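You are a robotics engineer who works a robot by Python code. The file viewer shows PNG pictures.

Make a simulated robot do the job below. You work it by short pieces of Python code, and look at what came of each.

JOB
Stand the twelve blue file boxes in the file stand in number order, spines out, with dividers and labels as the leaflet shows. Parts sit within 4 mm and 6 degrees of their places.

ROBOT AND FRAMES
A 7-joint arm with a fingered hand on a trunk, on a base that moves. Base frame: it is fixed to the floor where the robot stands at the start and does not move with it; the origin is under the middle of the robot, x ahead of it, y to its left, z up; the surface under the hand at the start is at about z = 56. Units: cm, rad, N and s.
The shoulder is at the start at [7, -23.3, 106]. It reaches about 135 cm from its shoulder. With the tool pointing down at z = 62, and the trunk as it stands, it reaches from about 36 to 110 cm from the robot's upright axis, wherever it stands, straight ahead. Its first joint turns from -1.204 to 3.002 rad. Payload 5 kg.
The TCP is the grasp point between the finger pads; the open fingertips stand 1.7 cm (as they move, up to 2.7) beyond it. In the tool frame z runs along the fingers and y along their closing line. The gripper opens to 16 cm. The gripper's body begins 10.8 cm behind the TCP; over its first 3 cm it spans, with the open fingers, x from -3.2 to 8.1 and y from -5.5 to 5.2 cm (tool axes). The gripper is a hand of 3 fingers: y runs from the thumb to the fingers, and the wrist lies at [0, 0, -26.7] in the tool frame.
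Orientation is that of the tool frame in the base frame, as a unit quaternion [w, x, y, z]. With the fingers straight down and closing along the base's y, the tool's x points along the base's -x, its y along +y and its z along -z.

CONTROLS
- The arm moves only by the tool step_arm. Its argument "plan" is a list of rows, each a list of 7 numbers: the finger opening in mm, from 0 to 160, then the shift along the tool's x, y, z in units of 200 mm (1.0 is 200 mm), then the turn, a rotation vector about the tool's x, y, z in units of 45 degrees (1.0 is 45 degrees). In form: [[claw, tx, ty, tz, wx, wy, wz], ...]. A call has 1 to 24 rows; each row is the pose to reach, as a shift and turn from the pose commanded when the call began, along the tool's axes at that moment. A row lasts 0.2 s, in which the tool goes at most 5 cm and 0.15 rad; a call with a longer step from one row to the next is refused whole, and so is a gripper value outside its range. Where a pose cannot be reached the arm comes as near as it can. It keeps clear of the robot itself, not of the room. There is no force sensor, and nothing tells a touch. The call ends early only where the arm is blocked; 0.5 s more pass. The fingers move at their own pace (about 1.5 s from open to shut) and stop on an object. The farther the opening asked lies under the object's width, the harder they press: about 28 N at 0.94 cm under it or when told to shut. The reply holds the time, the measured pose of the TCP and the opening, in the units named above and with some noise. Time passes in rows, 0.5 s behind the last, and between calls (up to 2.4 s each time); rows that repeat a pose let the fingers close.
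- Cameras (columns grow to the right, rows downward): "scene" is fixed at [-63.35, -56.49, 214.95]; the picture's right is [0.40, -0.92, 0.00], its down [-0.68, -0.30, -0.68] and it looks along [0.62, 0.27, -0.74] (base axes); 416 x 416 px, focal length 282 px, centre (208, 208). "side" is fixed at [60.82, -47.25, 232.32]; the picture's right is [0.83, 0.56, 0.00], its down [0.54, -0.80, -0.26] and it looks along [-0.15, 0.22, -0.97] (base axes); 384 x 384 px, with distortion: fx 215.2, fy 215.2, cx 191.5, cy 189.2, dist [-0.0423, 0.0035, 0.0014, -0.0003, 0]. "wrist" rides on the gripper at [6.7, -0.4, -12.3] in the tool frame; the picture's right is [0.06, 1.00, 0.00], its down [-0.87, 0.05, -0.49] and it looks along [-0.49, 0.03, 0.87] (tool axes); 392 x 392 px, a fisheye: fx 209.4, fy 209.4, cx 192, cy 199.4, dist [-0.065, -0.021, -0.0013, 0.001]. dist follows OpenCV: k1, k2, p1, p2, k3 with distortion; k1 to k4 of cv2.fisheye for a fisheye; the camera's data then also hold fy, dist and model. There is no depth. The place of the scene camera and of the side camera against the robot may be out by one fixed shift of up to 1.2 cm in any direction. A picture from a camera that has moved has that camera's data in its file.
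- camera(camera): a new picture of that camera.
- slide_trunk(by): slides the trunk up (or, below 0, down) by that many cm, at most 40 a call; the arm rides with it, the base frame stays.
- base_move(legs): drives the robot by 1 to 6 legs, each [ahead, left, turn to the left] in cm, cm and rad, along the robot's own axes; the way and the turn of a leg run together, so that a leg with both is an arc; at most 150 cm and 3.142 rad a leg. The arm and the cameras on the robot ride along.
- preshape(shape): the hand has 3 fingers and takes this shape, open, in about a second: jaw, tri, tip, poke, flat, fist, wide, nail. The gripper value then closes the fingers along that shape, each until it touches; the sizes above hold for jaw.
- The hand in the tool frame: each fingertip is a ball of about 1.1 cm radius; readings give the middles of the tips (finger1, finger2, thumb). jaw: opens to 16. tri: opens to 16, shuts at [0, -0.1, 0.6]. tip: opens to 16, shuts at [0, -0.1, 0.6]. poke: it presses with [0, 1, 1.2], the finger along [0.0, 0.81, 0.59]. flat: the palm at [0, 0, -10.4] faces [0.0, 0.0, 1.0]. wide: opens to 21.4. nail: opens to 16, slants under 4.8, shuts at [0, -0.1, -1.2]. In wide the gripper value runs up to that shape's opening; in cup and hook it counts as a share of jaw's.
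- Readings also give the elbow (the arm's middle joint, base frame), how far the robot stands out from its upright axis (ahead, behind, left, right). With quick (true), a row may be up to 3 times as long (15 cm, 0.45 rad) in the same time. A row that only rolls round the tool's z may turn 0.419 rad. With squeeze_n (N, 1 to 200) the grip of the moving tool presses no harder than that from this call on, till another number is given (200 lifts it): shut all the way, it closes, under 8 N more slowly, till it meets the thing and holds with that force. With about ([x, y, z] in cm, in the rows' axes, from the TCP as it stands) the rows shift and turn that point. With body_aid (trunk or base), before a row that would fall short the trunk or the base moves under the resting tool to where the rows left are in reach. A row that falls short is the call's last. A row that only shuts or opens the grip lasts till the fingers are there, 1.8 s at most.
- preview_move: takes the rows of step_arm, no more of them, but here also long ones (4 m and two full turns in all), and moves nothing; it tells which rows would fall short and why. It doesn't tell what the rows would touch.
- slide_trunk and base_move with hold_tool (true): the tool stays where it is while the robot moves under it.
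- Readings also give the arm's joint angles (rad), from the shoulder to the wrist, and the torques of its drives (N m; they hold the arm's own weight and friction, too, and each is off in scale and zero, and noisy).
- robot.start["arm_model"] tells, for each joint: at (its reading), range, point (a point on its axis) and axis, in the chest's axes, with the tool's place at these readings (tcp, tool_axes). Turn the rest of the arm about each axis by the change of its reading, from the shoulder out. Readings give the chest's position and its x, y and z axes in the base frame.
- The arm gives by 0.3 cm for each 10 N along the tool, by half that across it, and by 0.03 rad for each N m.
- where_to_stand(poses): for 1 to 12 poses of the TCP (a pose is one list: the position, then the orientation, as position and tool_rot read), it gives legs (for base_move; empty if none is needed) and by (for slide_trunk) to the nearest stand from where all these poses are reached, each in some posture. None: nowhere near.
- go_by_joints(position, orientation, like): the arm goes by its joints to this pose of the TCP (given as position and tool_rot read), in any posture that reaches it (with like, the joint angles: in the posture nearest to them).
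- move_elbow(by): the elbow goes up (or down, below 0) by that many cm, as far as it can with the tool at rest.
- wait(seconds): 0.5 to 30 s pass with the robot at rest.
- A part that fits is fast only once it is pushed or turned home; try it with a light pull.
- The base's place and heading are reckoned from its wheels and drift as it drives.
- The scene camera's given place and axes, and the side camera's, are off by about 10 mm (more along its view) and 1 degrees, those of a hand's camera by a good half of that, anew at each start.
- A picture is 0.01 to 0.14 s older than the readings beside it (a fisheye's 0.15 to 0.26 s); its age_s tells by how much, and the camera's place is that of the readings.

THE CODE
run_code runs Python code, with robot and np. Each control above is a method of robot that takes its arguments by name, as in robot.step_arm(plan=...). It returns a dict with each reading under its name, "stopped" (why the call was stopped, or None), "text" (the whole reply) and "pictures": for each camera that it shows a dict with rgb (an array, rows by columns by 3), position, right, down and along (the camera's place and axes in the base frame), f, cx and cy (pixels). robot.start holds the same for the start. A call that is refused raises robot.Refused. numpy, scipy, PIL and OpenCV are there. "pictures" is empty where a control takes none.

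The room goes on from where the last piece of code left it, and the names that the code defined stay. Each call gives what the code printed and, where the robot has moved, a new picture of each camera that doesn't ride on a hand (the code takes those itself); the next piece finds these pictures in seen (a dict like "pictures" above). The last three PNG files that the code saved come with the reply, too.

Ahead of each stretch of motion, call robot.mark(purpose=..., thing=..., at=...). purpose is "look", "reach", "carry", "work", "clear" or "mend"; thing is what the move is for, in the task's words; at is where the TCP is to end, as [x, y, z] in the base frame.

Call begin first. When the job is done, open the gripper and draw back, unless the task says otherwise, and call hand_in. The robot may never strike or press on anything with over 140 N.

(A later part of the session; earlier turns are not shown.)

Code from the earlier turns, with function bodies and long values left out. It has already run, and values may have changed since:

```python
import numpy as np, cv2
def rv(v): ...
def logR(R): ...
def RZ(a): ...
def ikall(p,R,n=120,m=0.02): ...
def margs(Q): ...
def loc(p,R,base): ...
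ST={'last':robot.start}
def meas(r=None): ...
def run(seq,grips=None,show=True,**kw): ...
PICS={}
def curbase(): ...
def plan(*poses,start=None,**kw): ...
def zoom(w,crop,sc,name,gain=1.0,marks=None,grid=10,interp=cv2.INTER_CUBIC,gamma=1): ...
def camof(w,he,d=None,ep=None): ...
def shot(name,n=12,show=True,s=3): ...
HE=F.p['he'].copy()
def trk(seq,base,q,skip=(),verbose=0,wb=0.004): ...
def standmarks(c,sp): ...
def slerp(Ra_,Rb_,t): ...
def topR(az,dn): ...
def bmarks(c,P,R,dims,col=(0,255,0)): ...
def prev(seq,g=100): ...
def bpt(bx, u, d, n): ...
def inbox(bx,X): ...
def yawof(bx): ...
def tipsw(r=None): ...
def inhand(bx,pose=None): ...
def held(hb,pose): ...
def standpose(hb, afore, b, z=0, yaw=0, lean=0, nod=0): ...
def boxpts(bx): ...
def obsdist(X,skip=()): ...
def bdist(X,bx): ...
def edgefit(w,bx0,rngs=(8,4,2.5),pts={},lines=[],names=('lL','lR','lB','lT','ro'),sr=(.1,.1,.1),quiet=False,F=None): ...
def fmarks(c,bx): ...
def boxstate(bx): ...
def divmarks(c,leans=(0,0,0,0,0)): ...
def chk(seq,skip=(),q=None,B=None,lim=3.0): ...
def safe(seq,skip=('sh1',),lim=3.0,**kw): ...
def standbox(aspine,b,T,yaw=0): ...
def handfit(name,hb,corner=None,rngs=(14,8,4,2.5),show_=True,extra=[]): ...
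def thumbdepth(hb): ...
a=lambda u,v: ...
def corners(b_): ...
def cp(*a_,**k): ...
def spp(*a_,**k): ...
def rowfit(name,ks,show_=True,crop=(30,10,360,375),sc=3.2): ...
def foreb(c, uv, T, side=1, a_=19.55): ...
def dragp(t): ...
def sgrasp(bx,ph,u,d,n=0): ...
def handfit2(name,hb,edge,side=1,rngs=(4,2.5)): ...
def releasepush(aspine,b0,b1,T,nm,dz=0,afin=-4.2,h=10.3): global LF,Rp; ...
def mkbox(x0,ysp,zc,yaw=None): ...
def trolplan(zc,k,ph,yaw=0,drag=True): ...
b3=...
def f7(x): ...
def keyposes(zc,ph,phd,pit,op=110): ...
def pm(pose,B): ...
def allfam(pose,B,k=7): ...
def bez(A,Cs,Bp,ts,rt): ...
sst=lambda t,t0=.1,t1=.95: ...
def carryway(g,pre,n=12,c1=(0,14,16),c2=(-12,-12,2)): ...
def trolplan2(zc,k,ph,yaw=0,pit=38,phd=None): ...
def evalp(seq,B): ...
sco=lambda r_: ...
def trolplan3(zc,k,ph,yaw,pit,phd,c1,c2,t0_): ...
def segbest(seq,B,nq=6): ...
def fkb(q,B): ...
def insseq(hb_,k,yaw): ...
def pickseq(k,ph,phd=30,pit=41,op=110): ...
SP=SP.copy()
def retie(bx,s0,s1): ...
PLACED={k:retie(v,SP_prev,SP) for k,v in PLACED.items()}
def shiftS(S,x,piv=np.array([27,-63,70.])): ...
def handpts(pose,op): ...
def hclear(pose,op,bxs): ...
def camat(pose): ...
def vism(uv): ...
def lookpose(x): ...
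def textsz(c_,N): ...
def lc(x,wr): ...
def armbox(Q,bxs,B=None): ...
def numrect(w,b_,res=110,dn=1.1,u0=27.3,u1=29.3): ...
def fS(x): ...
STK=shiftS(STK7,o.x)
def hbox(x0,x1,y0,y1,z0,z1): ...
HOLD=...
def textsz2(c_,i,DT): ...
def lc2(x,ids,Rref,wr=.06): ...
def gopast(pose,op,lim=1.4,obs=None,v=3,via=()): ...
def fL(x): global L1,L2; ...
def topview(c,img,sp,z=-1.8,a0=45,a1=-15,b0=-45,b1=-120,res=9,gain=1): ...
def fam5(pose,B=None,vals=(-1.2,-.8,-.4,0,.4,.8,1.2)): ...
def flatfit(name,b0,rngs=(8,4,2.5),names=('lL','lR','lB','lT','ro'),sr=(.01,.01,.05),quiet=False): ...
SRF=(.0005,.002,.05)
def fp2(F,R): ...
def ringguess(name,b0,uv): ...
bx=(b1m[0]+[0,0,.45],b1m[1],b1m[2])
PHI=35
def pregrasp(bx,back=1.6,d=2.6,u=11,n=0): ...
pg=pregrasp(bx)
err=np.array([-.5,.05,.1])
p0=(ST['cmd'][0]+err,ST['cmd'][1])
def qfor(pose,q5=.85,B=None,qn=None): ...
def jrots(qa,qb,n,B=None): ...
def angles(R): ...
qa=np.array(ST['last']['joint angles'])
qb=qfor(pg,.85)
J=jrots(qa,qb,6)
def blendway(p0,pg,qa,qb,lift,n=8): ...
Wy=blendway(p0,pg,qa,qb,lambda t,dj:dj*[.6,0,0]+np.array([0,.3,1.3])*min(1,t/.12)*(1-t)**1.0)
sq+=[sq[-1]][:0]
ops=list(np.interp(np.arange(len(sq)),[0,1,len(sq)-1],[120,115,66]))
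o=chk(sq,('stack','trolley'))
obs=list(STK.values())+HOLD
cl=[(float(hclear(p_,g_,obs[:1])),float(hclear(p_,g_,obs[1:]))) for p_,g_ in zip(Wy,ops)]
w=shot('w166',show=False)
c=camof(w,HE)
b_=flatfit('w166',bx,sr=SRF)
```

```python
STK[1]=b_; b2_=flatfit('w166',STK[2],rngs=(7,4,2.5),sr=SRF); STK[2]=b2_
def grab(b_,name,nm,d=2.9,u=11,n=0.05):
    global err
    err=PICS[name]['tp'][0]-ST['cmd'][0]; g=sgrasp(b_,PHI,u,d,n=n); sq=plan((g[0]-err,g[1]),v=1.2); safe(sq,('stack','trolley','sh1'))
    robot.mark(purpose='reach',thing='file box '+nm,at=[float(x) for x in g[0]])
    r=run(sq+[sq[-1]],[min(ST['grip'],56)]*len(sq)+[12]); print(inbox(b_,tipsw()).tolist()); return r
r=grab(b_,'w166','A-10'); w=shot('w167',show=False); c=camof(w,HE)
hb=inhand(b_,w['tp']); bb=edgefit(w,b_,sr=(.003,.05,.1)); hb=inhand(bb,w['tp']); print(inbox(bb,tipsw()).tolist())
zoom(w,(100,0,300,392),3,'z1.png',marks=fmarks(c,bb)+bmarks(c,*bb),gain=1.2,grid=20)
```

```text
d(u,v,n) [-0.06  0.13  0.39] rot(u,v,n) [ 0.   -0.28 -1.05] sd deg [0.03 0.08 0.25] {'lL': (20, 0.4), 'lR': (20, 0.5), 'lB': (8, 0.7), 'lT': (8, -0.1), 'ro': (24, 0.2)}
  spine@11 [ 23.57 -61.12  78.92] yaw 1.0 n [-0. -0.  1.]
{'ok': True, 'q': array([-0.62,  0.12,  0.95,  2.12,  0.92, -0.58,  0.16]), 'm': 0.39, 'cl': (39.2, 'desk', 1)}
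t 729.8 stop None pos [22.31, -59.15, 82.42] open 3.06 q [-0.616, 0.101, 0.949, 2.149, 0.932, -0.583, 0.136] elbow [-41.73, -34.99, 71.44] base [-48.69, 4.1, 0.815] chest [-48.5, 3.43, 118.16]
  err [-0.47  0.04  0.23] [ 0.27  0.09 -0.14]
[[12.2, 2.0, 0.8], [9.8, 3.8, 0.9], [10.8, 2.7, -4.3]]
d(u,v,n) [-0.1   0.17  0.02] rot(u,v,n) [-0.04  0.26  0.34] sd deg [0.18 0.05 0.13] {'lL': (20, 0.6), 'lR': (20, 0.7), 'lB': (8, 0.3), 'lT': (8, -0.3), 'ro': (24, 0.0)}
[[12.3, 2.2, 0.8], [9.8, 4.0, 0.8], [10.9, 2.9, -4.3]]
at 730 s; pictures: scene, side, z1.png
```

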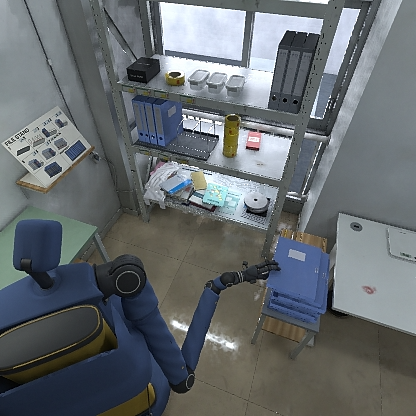

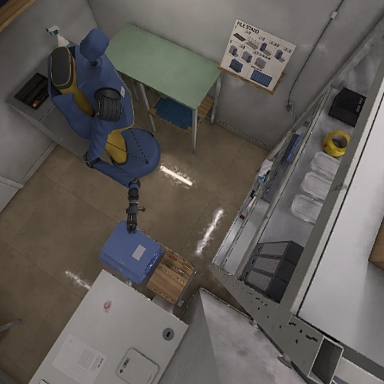

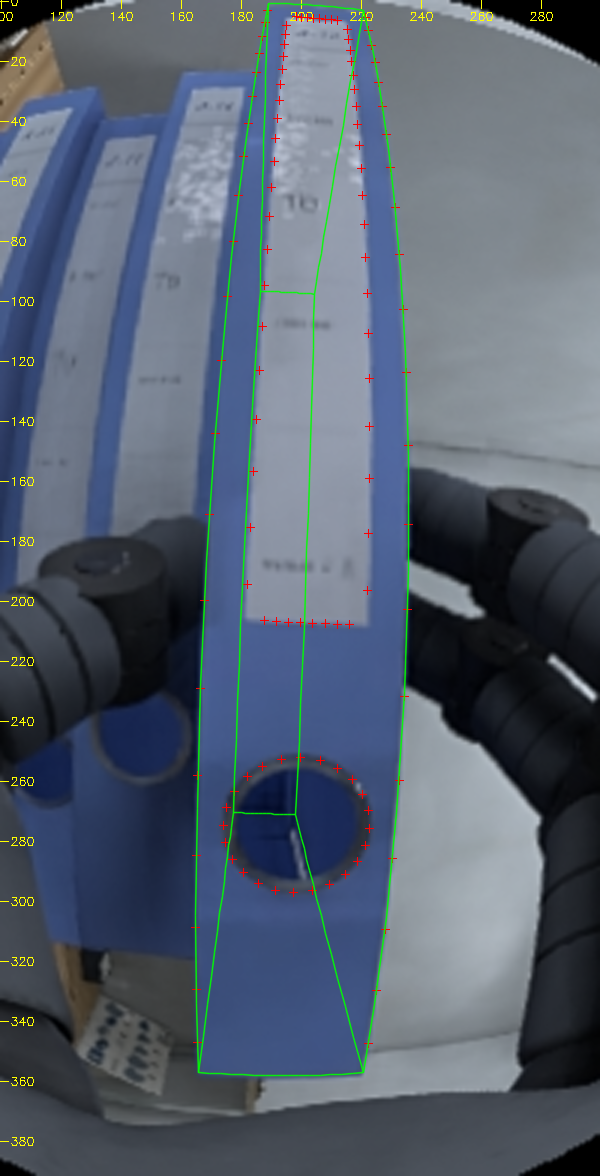

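```python
def carryplan(hb,pre,lift=(0,4,4.5),bow=(0,2,9),q5=.5,n=10,others=(),verbose=True,skip=('stack','trolley')):
    g=(ST['cmd'][0]+err,ST['cmd'][1]); g1=(g[0]+lift,g[1]); qa=trk(plan(g1,start=g),curbase(),ST['last']['joint angles'],('stack','trolley','sh1'))['q']
    Q=ikall(*loc(*pre,curbase()),n=200,m=.03); Q=Q[(Q[:,1]<1.5)&(np.abs(Q[:,2])<1.3)]; qb=Q[(np.abs(Q[:,4]-q5)-2*np.minimum(margs(Q),.4)).argmin()]
    J=jrots(qa,qb,n); ts=np.linspace(0,1,n+1); Wy=[]
    for (p_,R_),t in list(zip(J,ts))[1:]:
        R_=rv(logR(g1[1]@J[0][1].T)*(1-t))@rv(logR(pre[1]@J[-1][1].T)*t)@R_; pl=g1[0]+(pre[0]-g1[0])*t; dj=p_-(J[0][0]*(1-t)+J[-1][0]*t)
        Wy.append((pl+.3*dj+np.array(bow)*6.75*t*(1-t)**2,R_))
    sq=plan(*[(p_-err,R_) for p_,R_ in [g1]+Wy[1::2]],v=3.8,w=.11); o=chk(sq,('stack','trolley','sh1'))
    cl=[(obsdist(boxpts(held(hb,(p_+err,R_))),skip),min([99]+[bdist(boxpts(held(hb,(p_+err,R_))),b_) for b_ in others])) for p_,R_ in sq]
    if verbose:
        for j in range(0,len(sq),2): print(j,sq[j][0].round(),angles(sq[j][1]),cl[j],o['Q'][j] if o['ok'] else '')
    return sq,o,cl
err=np.array([-.45,.05,.2]); pre=standpose(hb,-12.5,-48.7,3,nod=-4)
sq,o,cl=carryplan(hb,pre,others=[STK[2],STK[3]]); print(len(sq)); prev(sq[:24],12)
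```

```text
{'ok': True, 'q': array([0.13, 0.33, 0.27, 1.85, 0.49, 0.11, 1.6 ]), 'm': 0.14, 'cl': (34.2, 'green', 24)}
0 [ 23. -58.  84.] [-52.  -0.   0.] ((13.9, 'desk'), 1.4) [-0.6   0.11  0.95  2.15  0.94 -0.59  0.11]
2 [ 23. -53.  89.] [-52.  -0.   1.] ((21.5, 'desk'), 6.4) [-0.5   0.12  0.94  2.27  1.01 -0.64 -0.09]
4 [ 26. -47.  93.] [-47.  -2.   9.] ((26.3, 'desk'), 8.1) [-0.42  0.16  0.9   2.34  1.02 -0.66 -0.08]
6 [ 30. -41.  96.] [-42.  -4.  18.] ((28.5, 'postR'), 8.5) [-0.34  0.19  0.84  2.36  0.99 -0.65  0.01]
8 [ 33. -35.  99.] [-37.  -6.  27.] ((23.3, 'postR'), 9.4) [-0.26  0.21  0.76  2.37  0.97 -0.62  0.11]
10 [ 37. -29. 100.] [-32. -10.  36.] ((19.3, 'postR'), 14.0) [-0.21  0.22  0.68  2.35  0.92 -0.56  0.28]
12 [ 40. -22. 101.] [-27. -13.  46.] ((20.4, 'postR'), 20.4) [-0.17  0.24  0.59  2.31  0.86 -0.48  0.49]
14 [ 43. -16. 101.] [-21. -17.  55.] ((20.2, 'beam'), 29.2) [-0.14  0.26  0.51  2.24  0.8  -0.39  0.71]
16 [ 46.  -9. 101.] [-16. -22.  63.] ((16.6, 'beam'), 40.0) [-0.1   0.28  0.44  2.17  0.74 -0.28  0.93]
18 [ 49.  -3. 101.] [-10. -26.  72.] ((12.5, 'sh1'), 51.3) [-0.05  0.3   0.38  2.08  0.69 -0.17  1.14]
20 [ 51.   3. 102.] [ -5. -31.  79.] ((7.9, 'sh1'), 61.5) [ 0.    0.32  0.32  1.99  0.63 -0.06  1.34]
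22 [ 54.   9. 103.] [  1. -36.  87.] ((4.0, 'sh1'), 69.3) [0.08 0.32 0.29 1.9  0.54 0.05 1.51]
24 [ 55.  13. 104.] [  4. -39.  90.] ((3.8, 'sh1'), 73.0) [0.13 0.33 0.27 1.85 0.49 0.11 1.6 ]
25
every row is in reach
fingertips at the last pose, as now bent (base frame): [[53.8, 8.9, 105.4], [55.7, 9.0, 103.1], [54.4, 14.0, 104.0]]
at 730 s; pictures: scene, side
```

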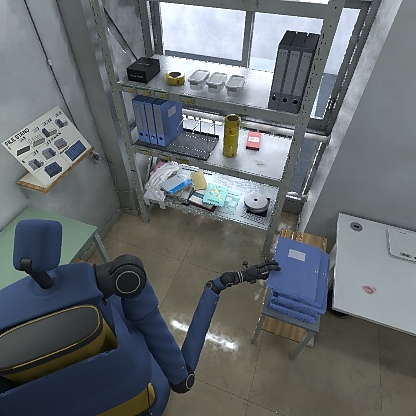

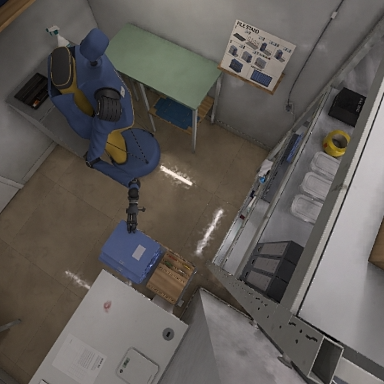

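```python
sq=sq[:-2]+sq[-1:]; safe(sq,('stack','trolley','sh1'))
robot.mark(purpose='carry',thing='file box A-10 (to stand aside until its turn)',at=[float(x) for x in pre[0]])
run(sq,12); bb,hb2=handfit('w168',hb); print(thumbdepth(hb2))
```

```text
{'ok': True, 'q': array([0.13, 0.33, 0.27, 1.85, 0.49, 0.11, 1.6 ]), 'm': 0.14, 'cl': (34.2, 'green', 23)}
t 735.6 stop None pos [54.05, 12.65, 104.37] open 3.07 q [0.12, 0.34, 0.237, 1.883, 0.534, 0.08, 1.587] elbow [-6.35, -13.32, 66.22] base [-48.69, 4.1, 0.817] chest [-48.25, 3.84, 118.16]
  err [-0.56  0.06  0.29] [-0.01  0.47 -0.11]
d(u,v,n) [ 0.26 -0.08  0.14] rot(u,v,n) [ 0.1   1.06 -4.56] sd deg [0.31 0.05 0.11] {'lL': (20, -0.1), 'lR': (20, -0.2), 'lB': (8, -0.2), 'lT': (8, 0.1), 'ro': (24, -0.1)}
centre [-25.08 -48.76  17.48] fore-bottom [-13.37 -49.08   1.27] spine-bottom [-37.36 -49.04   1.7 ] yaw -0.1 lean -1.1 nod 1.0
inner corner pred [198.6 280.4]
2.6888155091347326
at 736 s; pictures: scene, side, z1.png, z2.png
```

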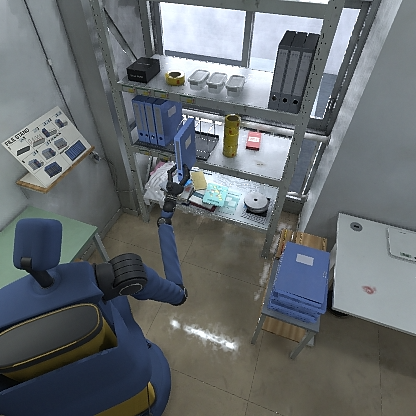

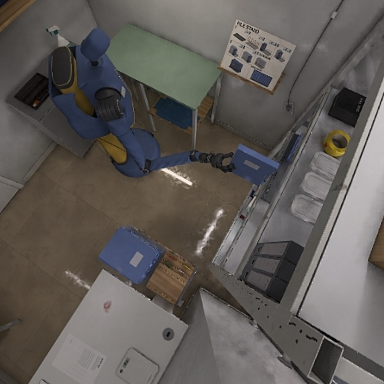

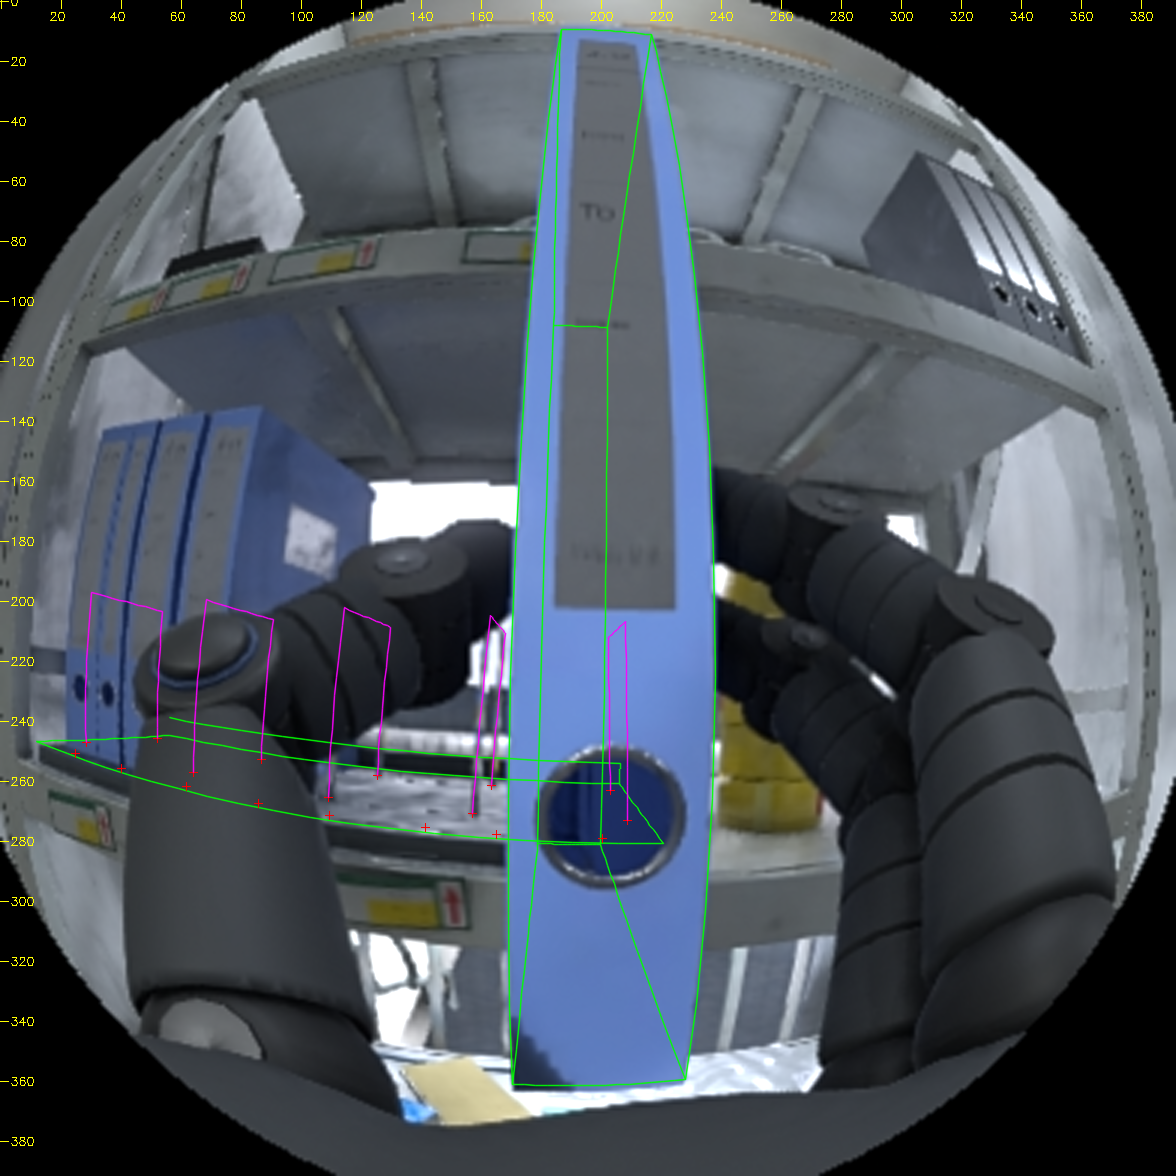

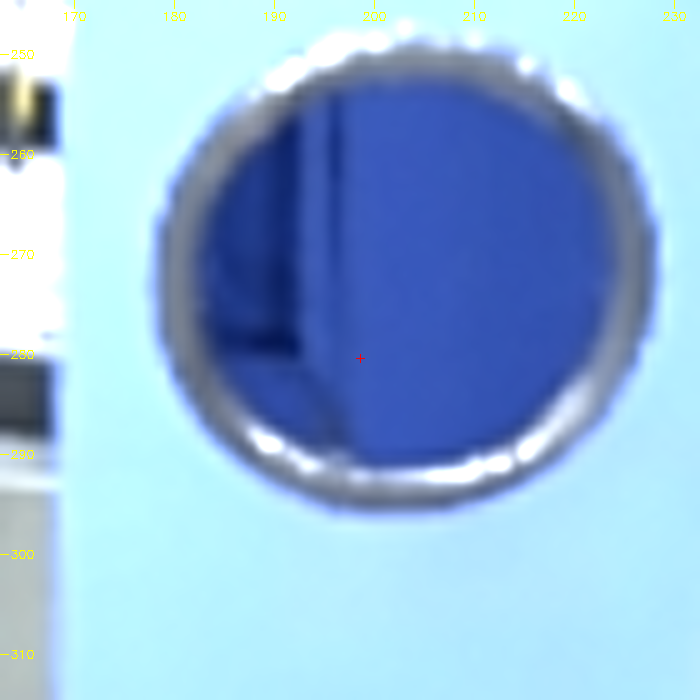

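```python
bb,hb=handfit('w168',hb2,corner=(192.6,280),rngs=(4,2.5),show_=False); err=PICS['w168']['tp'][0]-ST['cmd'][0]; print(err)
def sp_(*a_,**k): p_=standpose(hb,*a_,**k); return (p_[0]-err,p_[1])
sq=plan(sp_(-3,-48.9,1.3,nod=-.5),sp_(11,-49.2,1.0,nod=-.3),sp_(15.5,-49.3,.55),sp_(15.7,-49.3,-.05),v=3.5); o=safe(sq,('sh1',)); print(len(sq),o['Q'][-1])
robot.mark(purpose='carry',thing='file box A-10 (to stand aside until its turn)',at=[float(x) for x in sq[-1][0]])
run(sq,12); bb,hb2=handfit('w169',hb,rngs=(8,4,2.5))
```

```text
d(u,v,n) [-0.    0.    0.01] rot(u,v,n) [2.41 0.02 0.04] sd deg [0.12 0.05 0.09] {'lL': (20, -0.1), 'lR': (20, -0.1), 'lB': (8, -0.2), 'lT': (8, 0.0), 'ro': (24, -0.1)}
centre [-25.1  -48.26  17.48] fore-bottom [-13.38 -48.08   1.27] spine-bottom [-37.36 -49.05   1.7 ] yaw 2.3 lean -1.1 nod 1.0
[-0.55  0.03  0.31]
{'ok': True, 'q': array([0.63, 0.47, 0.23, 0.99, 0.43, 0.45, 1.77]), 'm': 0.71, 'cl': (16.7, 'tape', 9)}
10 [0.63 0.47 0.23 0.99 0.43 0.45 1.77]
t 738.0 stop None pos [83.1, 14.05, 102.58] open 3.07 q [0.623, 0.454, 0.234, 1.038, 0.433, 0.433, 1.744] elbow [13.56, -1.12, 79.45] base [-48.7, 4.1, 0.815] chest [-48.14, 3.78, 118.13]
  err [-0.36 -0.09  0.2 ] [ 0.09 -0.09 -0.23]
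d(u,v,n) [ 0.02 -0.03 -0.08] rot(u,v,n) [ 0.14 -0.39 -0.09] sd deg [0.33 0.05 0.12] {'lL': (20, -0.3), 'lR': (20, -0.3), 'lB': (8, -0.5), 'lT': (8, 0.1), 'ro': (24, -0.3)}
centre [  3.95 -49.46  15.85] fore-bottom [ 15.96 -49.34  -0.14] spine-bottom [ -8.04 -49.31  -0.16] yaw -0.1 lean 0.5 nod -0.1
inner corner pred [191.3 280.3]
at 738 s; pictures: scene, side, z1.png, z2.png
```

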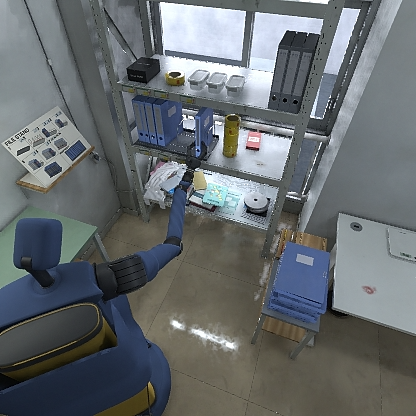

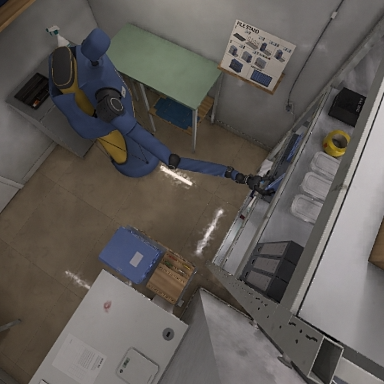

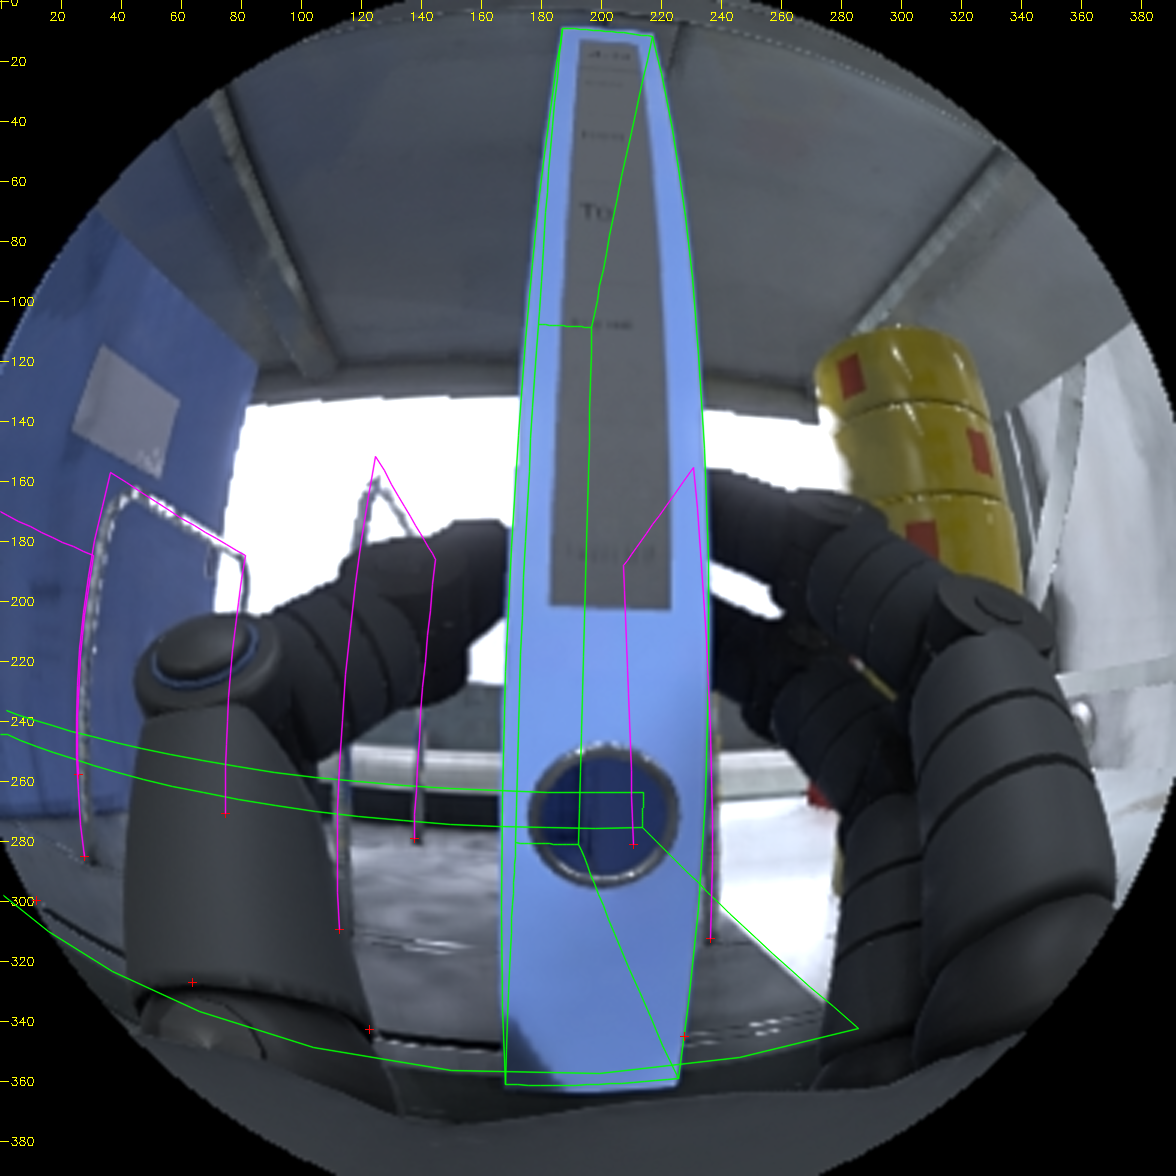

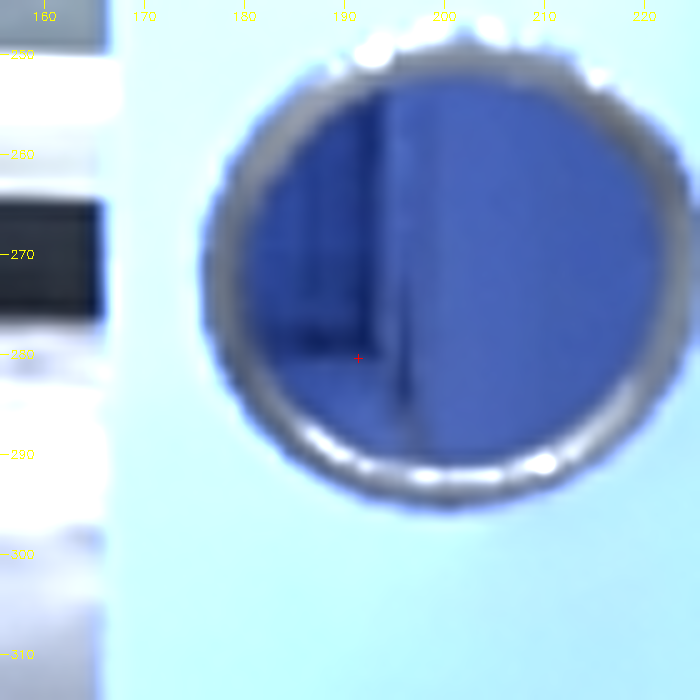

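```python
def letgo(nm,back=6,op=58,dz=0,side=0):
    c0=ST['cmd']; A=RZ(SP[3]); t_=(c0[0]+A@[-back,side,dz],c0[1]); sq=plan(t_,v=2.5); safe(sq,('sh1',))
    robot.mark(purpose='clear',thing='file box '+nm,at=[float(x) for x in t_[0]])
    return run([c0]+sq,op)
letgo('A-10'); w=shot('w170',show=False); c=camof(w,HE)
b10=edgefit(w,standbox(-8.05,-49.3,3.5),rngs=(8,4,2.5),sr=(.03,.02,.004)); boxstate(b10)
zoom(w,(0,0,392,392),3,'z1.png',marks=fmarks(c,b10)+standmarks(c,SP)+divmarks(c,(0,3,3,3,-3)),gain=1.2,grid=20)
```

```text
{'ok': True, 'q': array([0.5 , 0.44, 0.24, 1.21, 0.46, 0.35, 1.74]), 'm': 0.84, 'cl': (18.2, 'tape', 0)}
t 740.8 stop None pos [77.35, 13.26, 102.53] open 5.8 q [0.49, 0.433, 0.243, 1.253, 0.464, 0.328, 1.723] elbow [8.99, -4.26, 75.6] base [-48.7, 4.1, 0.815] chest [-47.96, 3.73, 118.17]
  err [-0.13 -0.44  0.15] [-0.07  0.42 -0.28]
d(u,v,n) [ 0.03 -0.    0.14] rot(u,v,n) [11.2  -0.08 -1.08] sd deg [1.64 0.07 0.22] {'lL': (20, -0.2), 'lR': (20, -0.3), 'lB': (8, -0.1), 'lT': (8, 0.0), 'ro': (24, 0.3)}
centre [  3.83 -47.11  15.8 ] fore-bottom [ 15.3  -44.79  -0.41] spine-bottom [ -8.24 -49.45   0.03] yaw 11.2 lean -0.0 nod 1.1
at 741 s; pictures: scene, side, z1.png
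```

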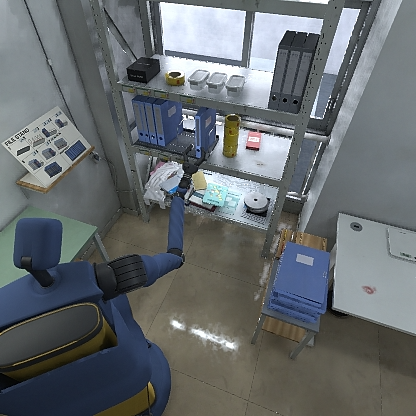

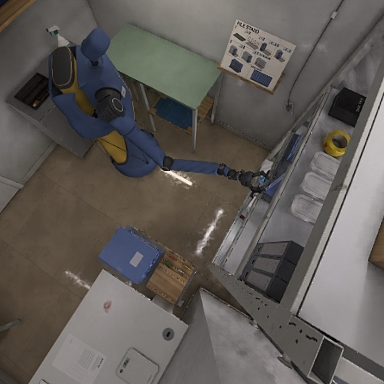

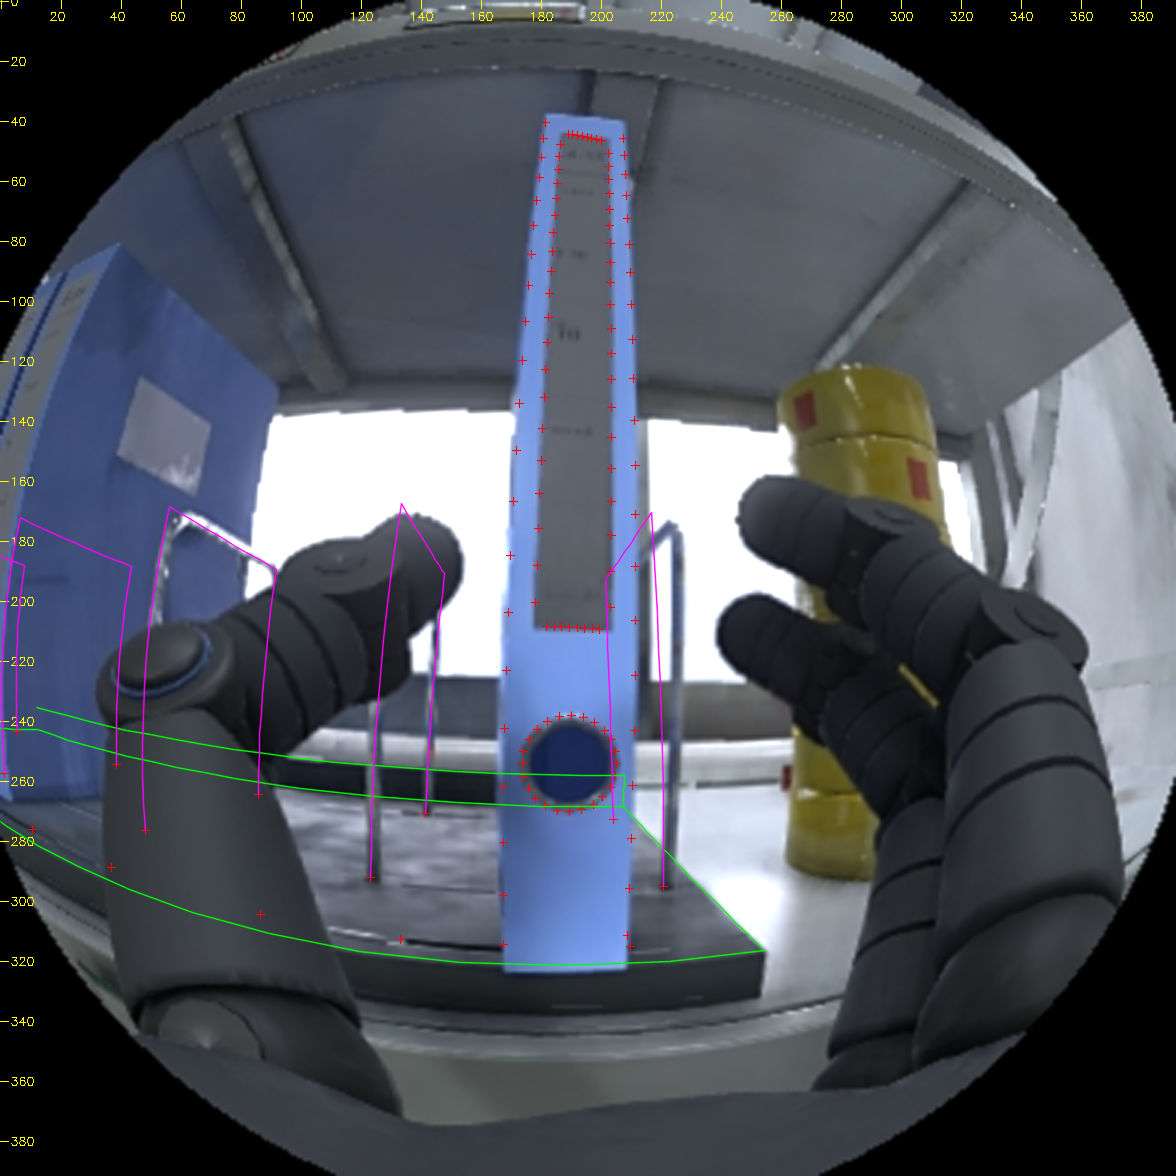

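```python
PARK={10:(standbox(-8.1,-49.4,3.5,yaw=4))}; del STK[1]
def swing(pose,q5=.85,bow0=(-8,-3,0),bow1=(0,14,3),n=10,k=.3,e1=None,qb=None):
    e0=meas()[0]-ST['cmd'][0]; e1=np.array([-.45,.05,.2]) if e1 is None else e1
    g=(ST['cmd'][0]+e0,ST['cmd'][1]); qa=np.array(ST['last']['joint angles']); qb=qfor(pose,q5) if qb is None else qb; J=jrots(qa,qb,n); ts=np.linspace(0,1,n+1); Wy=[]
    for (p_,R_),t in list(zip(J,ts))[1:]:
        R_=rv(logR(g[1]@J[0][1].T)*(1-t))@rv(logR(pose[1]@J[-1][1].T)*t)@R_; dj=p_-(J[0][0]*(1-t)+J[-1][0]*t)
        Wy.append((g[0]+(pose[0]-g[0])*t+k*dj+3*(np.array(bow0)*t*(1-t)**2+np.array(bow1)*t*t*(1-t))-e0*(1-t)-e1*t,R_))
    sq=plan(*Wy[1::2]); o=chk(sq,('stack','trolley','sh1')); return sq,o
def pathclear(sq,ops,obs,e=None):
    e=np.array([-.45,.05,.2]) if e is None else e; ops=[ops]*len(sq) if np.isscalar(ops) else ops
    cl=[float(hclear((p_+e,R_),g_,obs)) for (p_,R_),g_ in zip(sq,ops)]; print('hand clear',cl); return min(cl)
print(inbox(STK[3],bpt(STK[2],10,0,0)))
pg=sgrasp(STK[2],PHI,10.5,-.8); sq,o=swing(pg); obs=list(STK.values())+HOLD+list(PARK.values())+list(PLACED.values())
cl=pathclear(sq,58,obs); print(len(sq),o['Q'][::3],armbox(o['Q'],obs))
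assert cl>1 and o['m']>.04 and o['cl'][0]>3
robot.mark(purpose='reach',thing='file box A-08',at=[float(x) for x in pg[0]])
run(sq,58); w=shot('w171',show=False); c=camof(w,HE)
b_=flatfit('w171',STK[2],sr=SRF); b3=flatfit('w171',STK[3],sr=SRF); print(inbox(b_,tipsw()).tolist(),'overhang',inbox(b3,bpt(b_,10.5,0,0)))
zoom(w,(0,0,392,392),3,'z1.png',marks=fmarks(c,b_)+fmarks(c,b3),gain=1.2,grid=20)
```

```text
[12.  -3.   3.6]
{'ok': True, 'q': array([-0.65,  0.16,  0.87,  2.04,  1.02, -0.55,  0.21]), 'm': 0.38, 'cl': (22.3, 'tape', 0)}
hand clear [3.4, 6.0, 8.9, 12.3, 16.0, 19.8, 23.8, 28.0, 32.4, 36.9, 37.2, 33.8, 30.5, 27.2, 23.9, 20.6, 17.2, 13.7, 10.3, 6.9, 3.6, 1.7, 0.9]
23 [[ 0.46  0.43  0.26  1.27  0.48  0.31  1.71]
 [ 0.22  0.42  0.31  1.56  0.61  0.07  1.5 ]
 [ 0.03  0.38  0.37  1.78  0.74 -0.12  1.22]
 [-0.12  0.33  0.44  1.94  0.88 -0.27  0.9 ]
 [-0.25  0.28  0.52  2.04  0.99 -0.38  0.6 ]
 [-0.38  0.24  0.62  2.09  1.07 -0.46  0.36]
 [-0.52  0.2   0.74  2.09  1.08 -0.51  0.25]
 [-0.64  0.17  0.85  2.05  1.04 -0.55  0.21]] 19.0
Traceback (most recent call last):
  File "code421", line 15, in <module>
    assert cl>1 and o['m']>.04 and o['cl'][0]>3
           ^^^^^^^^^^^^^^^^^^^^^^^^^^^^^^^^^^^^
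AssertionError
at 741 s; pictures: none, as the robot has not moved
```

```python
cl=pathclear(sq,64,obs); assert cl>1
robot.mark(purpose='reach',thing='file box A-08',at=[float(x) for x in pg[0]])
run(sq,64); w=shot('w171',show=False); c=camof(w,HE)
b_=flatfit('w171',STK[2],sr=SRF); b3=flatfit('w171',STK[3],sr=SRF); print(inbox(b_,tipsw()).tolist(),'overhang',inbox(b3,bpt(b_,10.5,0,0)))
zoom(w,(0,0,392,392),3,'z1.png',marks=fmarks(c,b_)+fmarks(c,b3),gain=1.2,grid=20)
```

```text
hand clear [3.4, 6.0, 8.8, 12.1, 15.8, 19.6, 23.6, 27.8, 32.2, 36.7, 37.0, 33.7, 30.4, 27.2, 23.9, 20.5, 17.2, 13.8, 10.4, 7.0, 3.7, 2.0, 0.8]
Traceback (most recent call last):
  File "code422", line 1, in <module>
    cl=pathclear(sq,64,obs); assert cl>1
                                    ^^^^
AssertionError
at 741 s; pictures: none, as the robot has not moved
```

```python
def gpose2(bx,ph,u,d,op,gap=.25,dn=4):
    R=topR(yawof(bx)-90+ph,dn); T_=bpt(bx,u,d,-bx[2][2]-1.0-gap); return (T_-R@np.array([0,-op/20-1.25,.5]),R)
for ph,dn,d,op in ((35,0,1.7,46),(32,4,1.7,46),(32,6,1.7,46),(32,6,1.7,42),(28,6,1.8,44)):
    g=gpose2(STK[2],ph,10.5,d,op,dn=dn); print(ph,dn,d,op,[hclear(g,op,[STK[i]]) for i in (2,3,4)],inbox(STK[2],g[0]+np.array([[1.5,2.6,.65],[-1.5,2.6,.65]])@g[1].T).tolist())
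pg=gpose2(STK[2],32,10.5,-1.2,46,dn=6); sq,o=swing(pg); cl=pathclear(sq,46,obs); assert cl>.5 and o['m']>.04 and o['cl'][0]>3
robot.mark(purpose='reach',thing='file box A-08',at=[float(x) for x in pg[0]])
run(sq,[58]*3+[46]*(len(sq)-3)); w=shot('w171',show=False); c=camof(w,HE)
b_=flatfit('w171',STK[2],sr=SRF); b3=flatfit('w171',STK[3],sr=SRF); print(inbox(b_,tipsw()).tolist(),'overhang',inbox(b3,bpt(b_,10.5,0,0)))
zoom(w,(0,0,392,392),3,'z1.png',marks=fmarks(c,b_)+fmarks(c,b3),gain=1.2,grid=20)
```

```text
35 0 1.7 46 [np.float64(0.2), np.float64(0.3), np.float64(0.8)] [[11.8, 1.0, 1.4], [9.4, 2.7, 1.4]]
32 4 1.7 46 [np.float64(0.2), np.float64(0.3), np.float64(0.9)] [[12.1, 1.4, 1.4], [9.6, 3.0, 1.4]]
32 6 1.7 46 [np.float64(0.2), np.float64(0.3), np.float64(1.0)] [[12.2, 1.6, 1.3], [9.7, 3.2, 1.4]]
32 6 1.7 42 [np.float64(0.2), np.float64(0.3), np.float64(0.9)] [[12.2, 1.6, 1.1], [9.7, 3.1, 1.2]]
28 6 1.8 44 [np.float64(0.2), np.float64(0.2), np.float64(0.9)] [[12.2, 1.8, 1.2], [9.6, 3.2, 1.3]]
{'ok': True, 'q': array([-0.56,  0.15,  0.94,  2.08,  1.02, -0.69,  0.07]), 'm': 0.38, 'cl': (22.3, 'tape', 0)}
hand clear [3.3, 6.1, 9.0, 12.5, 16.3, 20.3, 24.3, 28.5, 32.8, 37.2, 37.3, 33.9, 30.6, 27.3, 23.9, 20.5, 17.1, 13.6, 10.2, 6.7, 3.4, 1.5, 0.6]
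t 746.7 stop None pos [23.0, -60.01, 79.38] open 4.52 q [-0.62, 0.185, 0.883, 2.105, 1.114, -0.714, 0.072] elbow [-38.13, -37.54, 72.56] base [-48.7, 4.09, 0.815] chest [-48.47, 3.38, 118.11]
  err [-0.44 -0.14  0.08] [ 0.28 -0.09 -0.02]
d(u,v,n) [ 0.22 -0.1  -0.21] rot(u,v,n) [0.   0.22 0.88] sd deg [0.03 0.07 0.18] {'lL': (20, 0.6), 'lR': (20, 0.4), 'lB': (8, 0.4), 'lT': (8, -0.2), 'ro': (24, 0.2)}
  spine@11 [ 23.79 -61.2   78.71] yaw 1.9 n [ 0. -0.  1.]
d(u,v,n) [ 0.46  0.44 -0.14] rot(u,v,n) [ 0.    0.06 -0.89] sd deg [0.03 0.09 0.25] {'lL': (16, 0.7), 'lR': (20, 0.4), 'lB': (6, 0.3), 'lT': (8, -0.2), 'ro': (18, 0.4)}
  spine@11 [ 22.23 -63.8   75.21] yaw 4.3 n [0. 0. 1.]
[[12.1, -1.2, 2.1], [9.4, 0.4, 2.2], [10.3, -1.1, -4.5]] overhang [12.3 -2.5  3.5]
at 747 s; pictures: scene, side, z1.png
```

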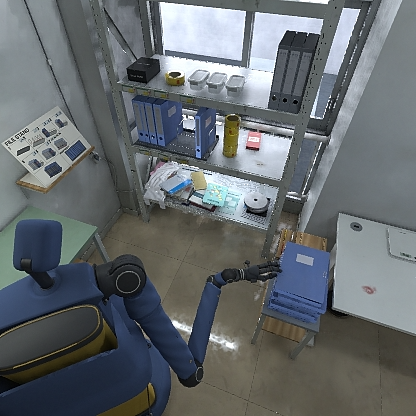

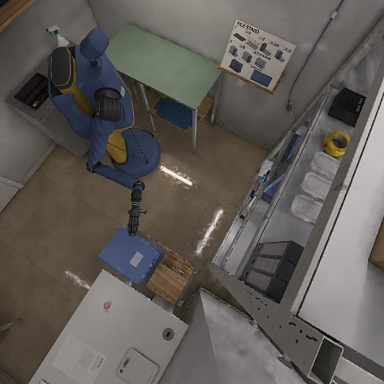

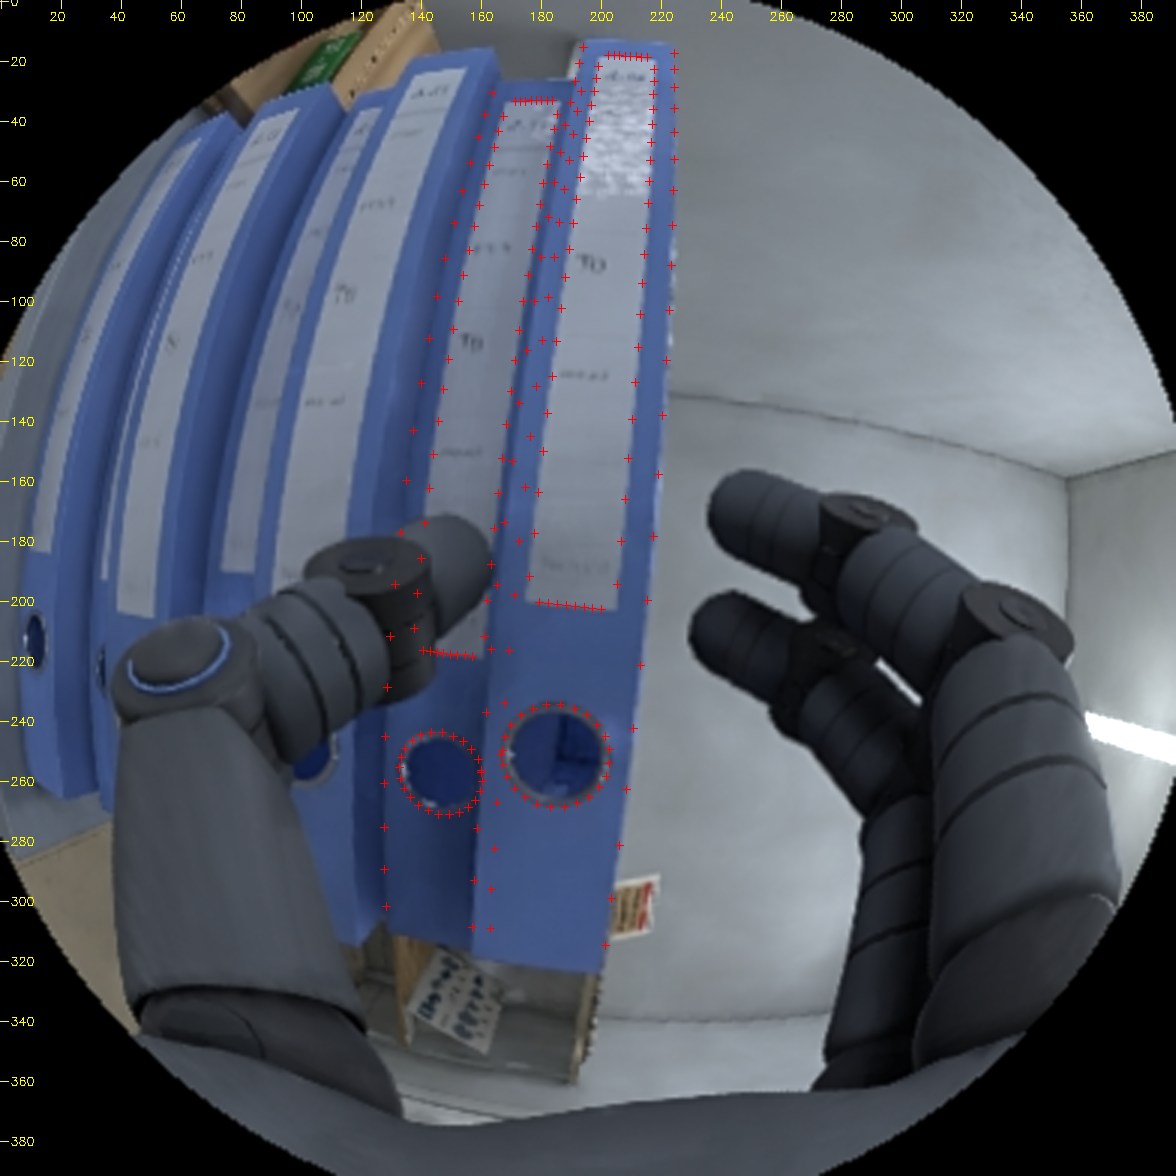

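```python
def nipgrab(b_,b_low,name,nm,u=10.5,pull=2.0):
    global err
    err=PICS[name]['tp'][0]-ST['cmd'][0]; oh=-inbox(b_low,bpt(b_,u,0,0))[1]; d=min(oh-1.15,1.6); print('overhang',oh)
    g0=gpose2(b_,32,u,d,46,gap=.4,dn=4); g1=(g0[0]+[0,0,-.3],g0[1]); nrm=b_[1][:,1]; pull=max(pull,4.3-oh)
    c_=lambda p_:(p_[0]-err,p_[1]); mid=gpose2(b_,32,u,-.6,46,gap=.4,dn=5)
    robot.mark(purpose='reach',thing='file box '+nm,at=[float(x) for x in g1[0]])
    sq=[c_(mid),c_(((mid[0]+g0[0])/2,g0[1])),c_(g0),c_(g1)]; safe(sq,('stack','trolley','sh1')); r=run(sq+[sq[-1]],[46]*4+[27],show=False); print('nip',inbox(b_,tipsw()).tolist(),r['opening'])
    bn=(b_[0]+nrm*pull,b_[1],b_[2]); g2=(g1[0]+nrm*pull,g1[1]); robot.mark(purpose='work',thing='file box %s (draw it out of the pile)'%nm,at=[float(x) for x in g2[0]])
    r=run([c_((g1[0]+nrm*pull*.5,g1[1])),c_(g2),c_(g2)],[27,27,46],show=False)
    return bn
bn=nipgrab(b_,b3,'w171','A-08'); w=shot('w172',show=False); c=camof(w,HE)
bn=flatfit('w172',bn,sr=SRF); b3n=flatfit('w172',b3,sr=SRF); print(inbox(bn,tipsw()).tolist(),'overhang',inbox(b3n,bpt(bn,10.5,0,0)))
zoom(w,(60,0,330,392),3,'z1.png',marks=fmarks(c,bn)+fmarks(c,b3n),gain=1.2,grid=20)
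```

```text
overhang 2.5
{'ok': True, 'q': array([-0.65,  0.2 ,  0.91,  2.03,  1.02, -0.67,  0.2 ]), 'm': 0.4, 'cl': (36.3, 'desk', 3)}
nip [[12.0, 0.7, 0.7], [9.3, 2.5, 0.7], [10.3, 1.2, -4.5]] 3.2
d(u,v,n) [-0.21 -0.1   0.05] rot(u,v,n) [ 0.    0.06 -0.16] sd deg [0.03 0.06 0.15] {'lL': (20, 0.8), 'lR': (20, 0.6), 'lB': (8, 0.4), 'lT': (8, -0.2), 'ro': (24, 0.2)}
  spine@11 [ 23.52 -59.31  78.75] yaw 1.7 n [ 0. -0.  1.]
d(u,v,n) [-0.19 -0.09  0.04] rot(u,v,n) [ 0.    0.02 -0.04] sd deg [0.03 0.08 0.24] {'lL': (16, 0.5), 'lR': (20, 0.4), 'lB': (8, 0.3), 'lT': (8, -0.1), 'ro': (13, 0.2)}
  spine@11 [ 22.04 -63.9   75.25] yaw 4.3 n [0. 0. 1.]
[[12.2, 0.8, 1.5], [9.5, 2.2, 1.6], [10.4, 1.0, -5.3]] overhang [12.3 -4.5  3.5]
at 751 s; pictures: scene, side, z1.png
```

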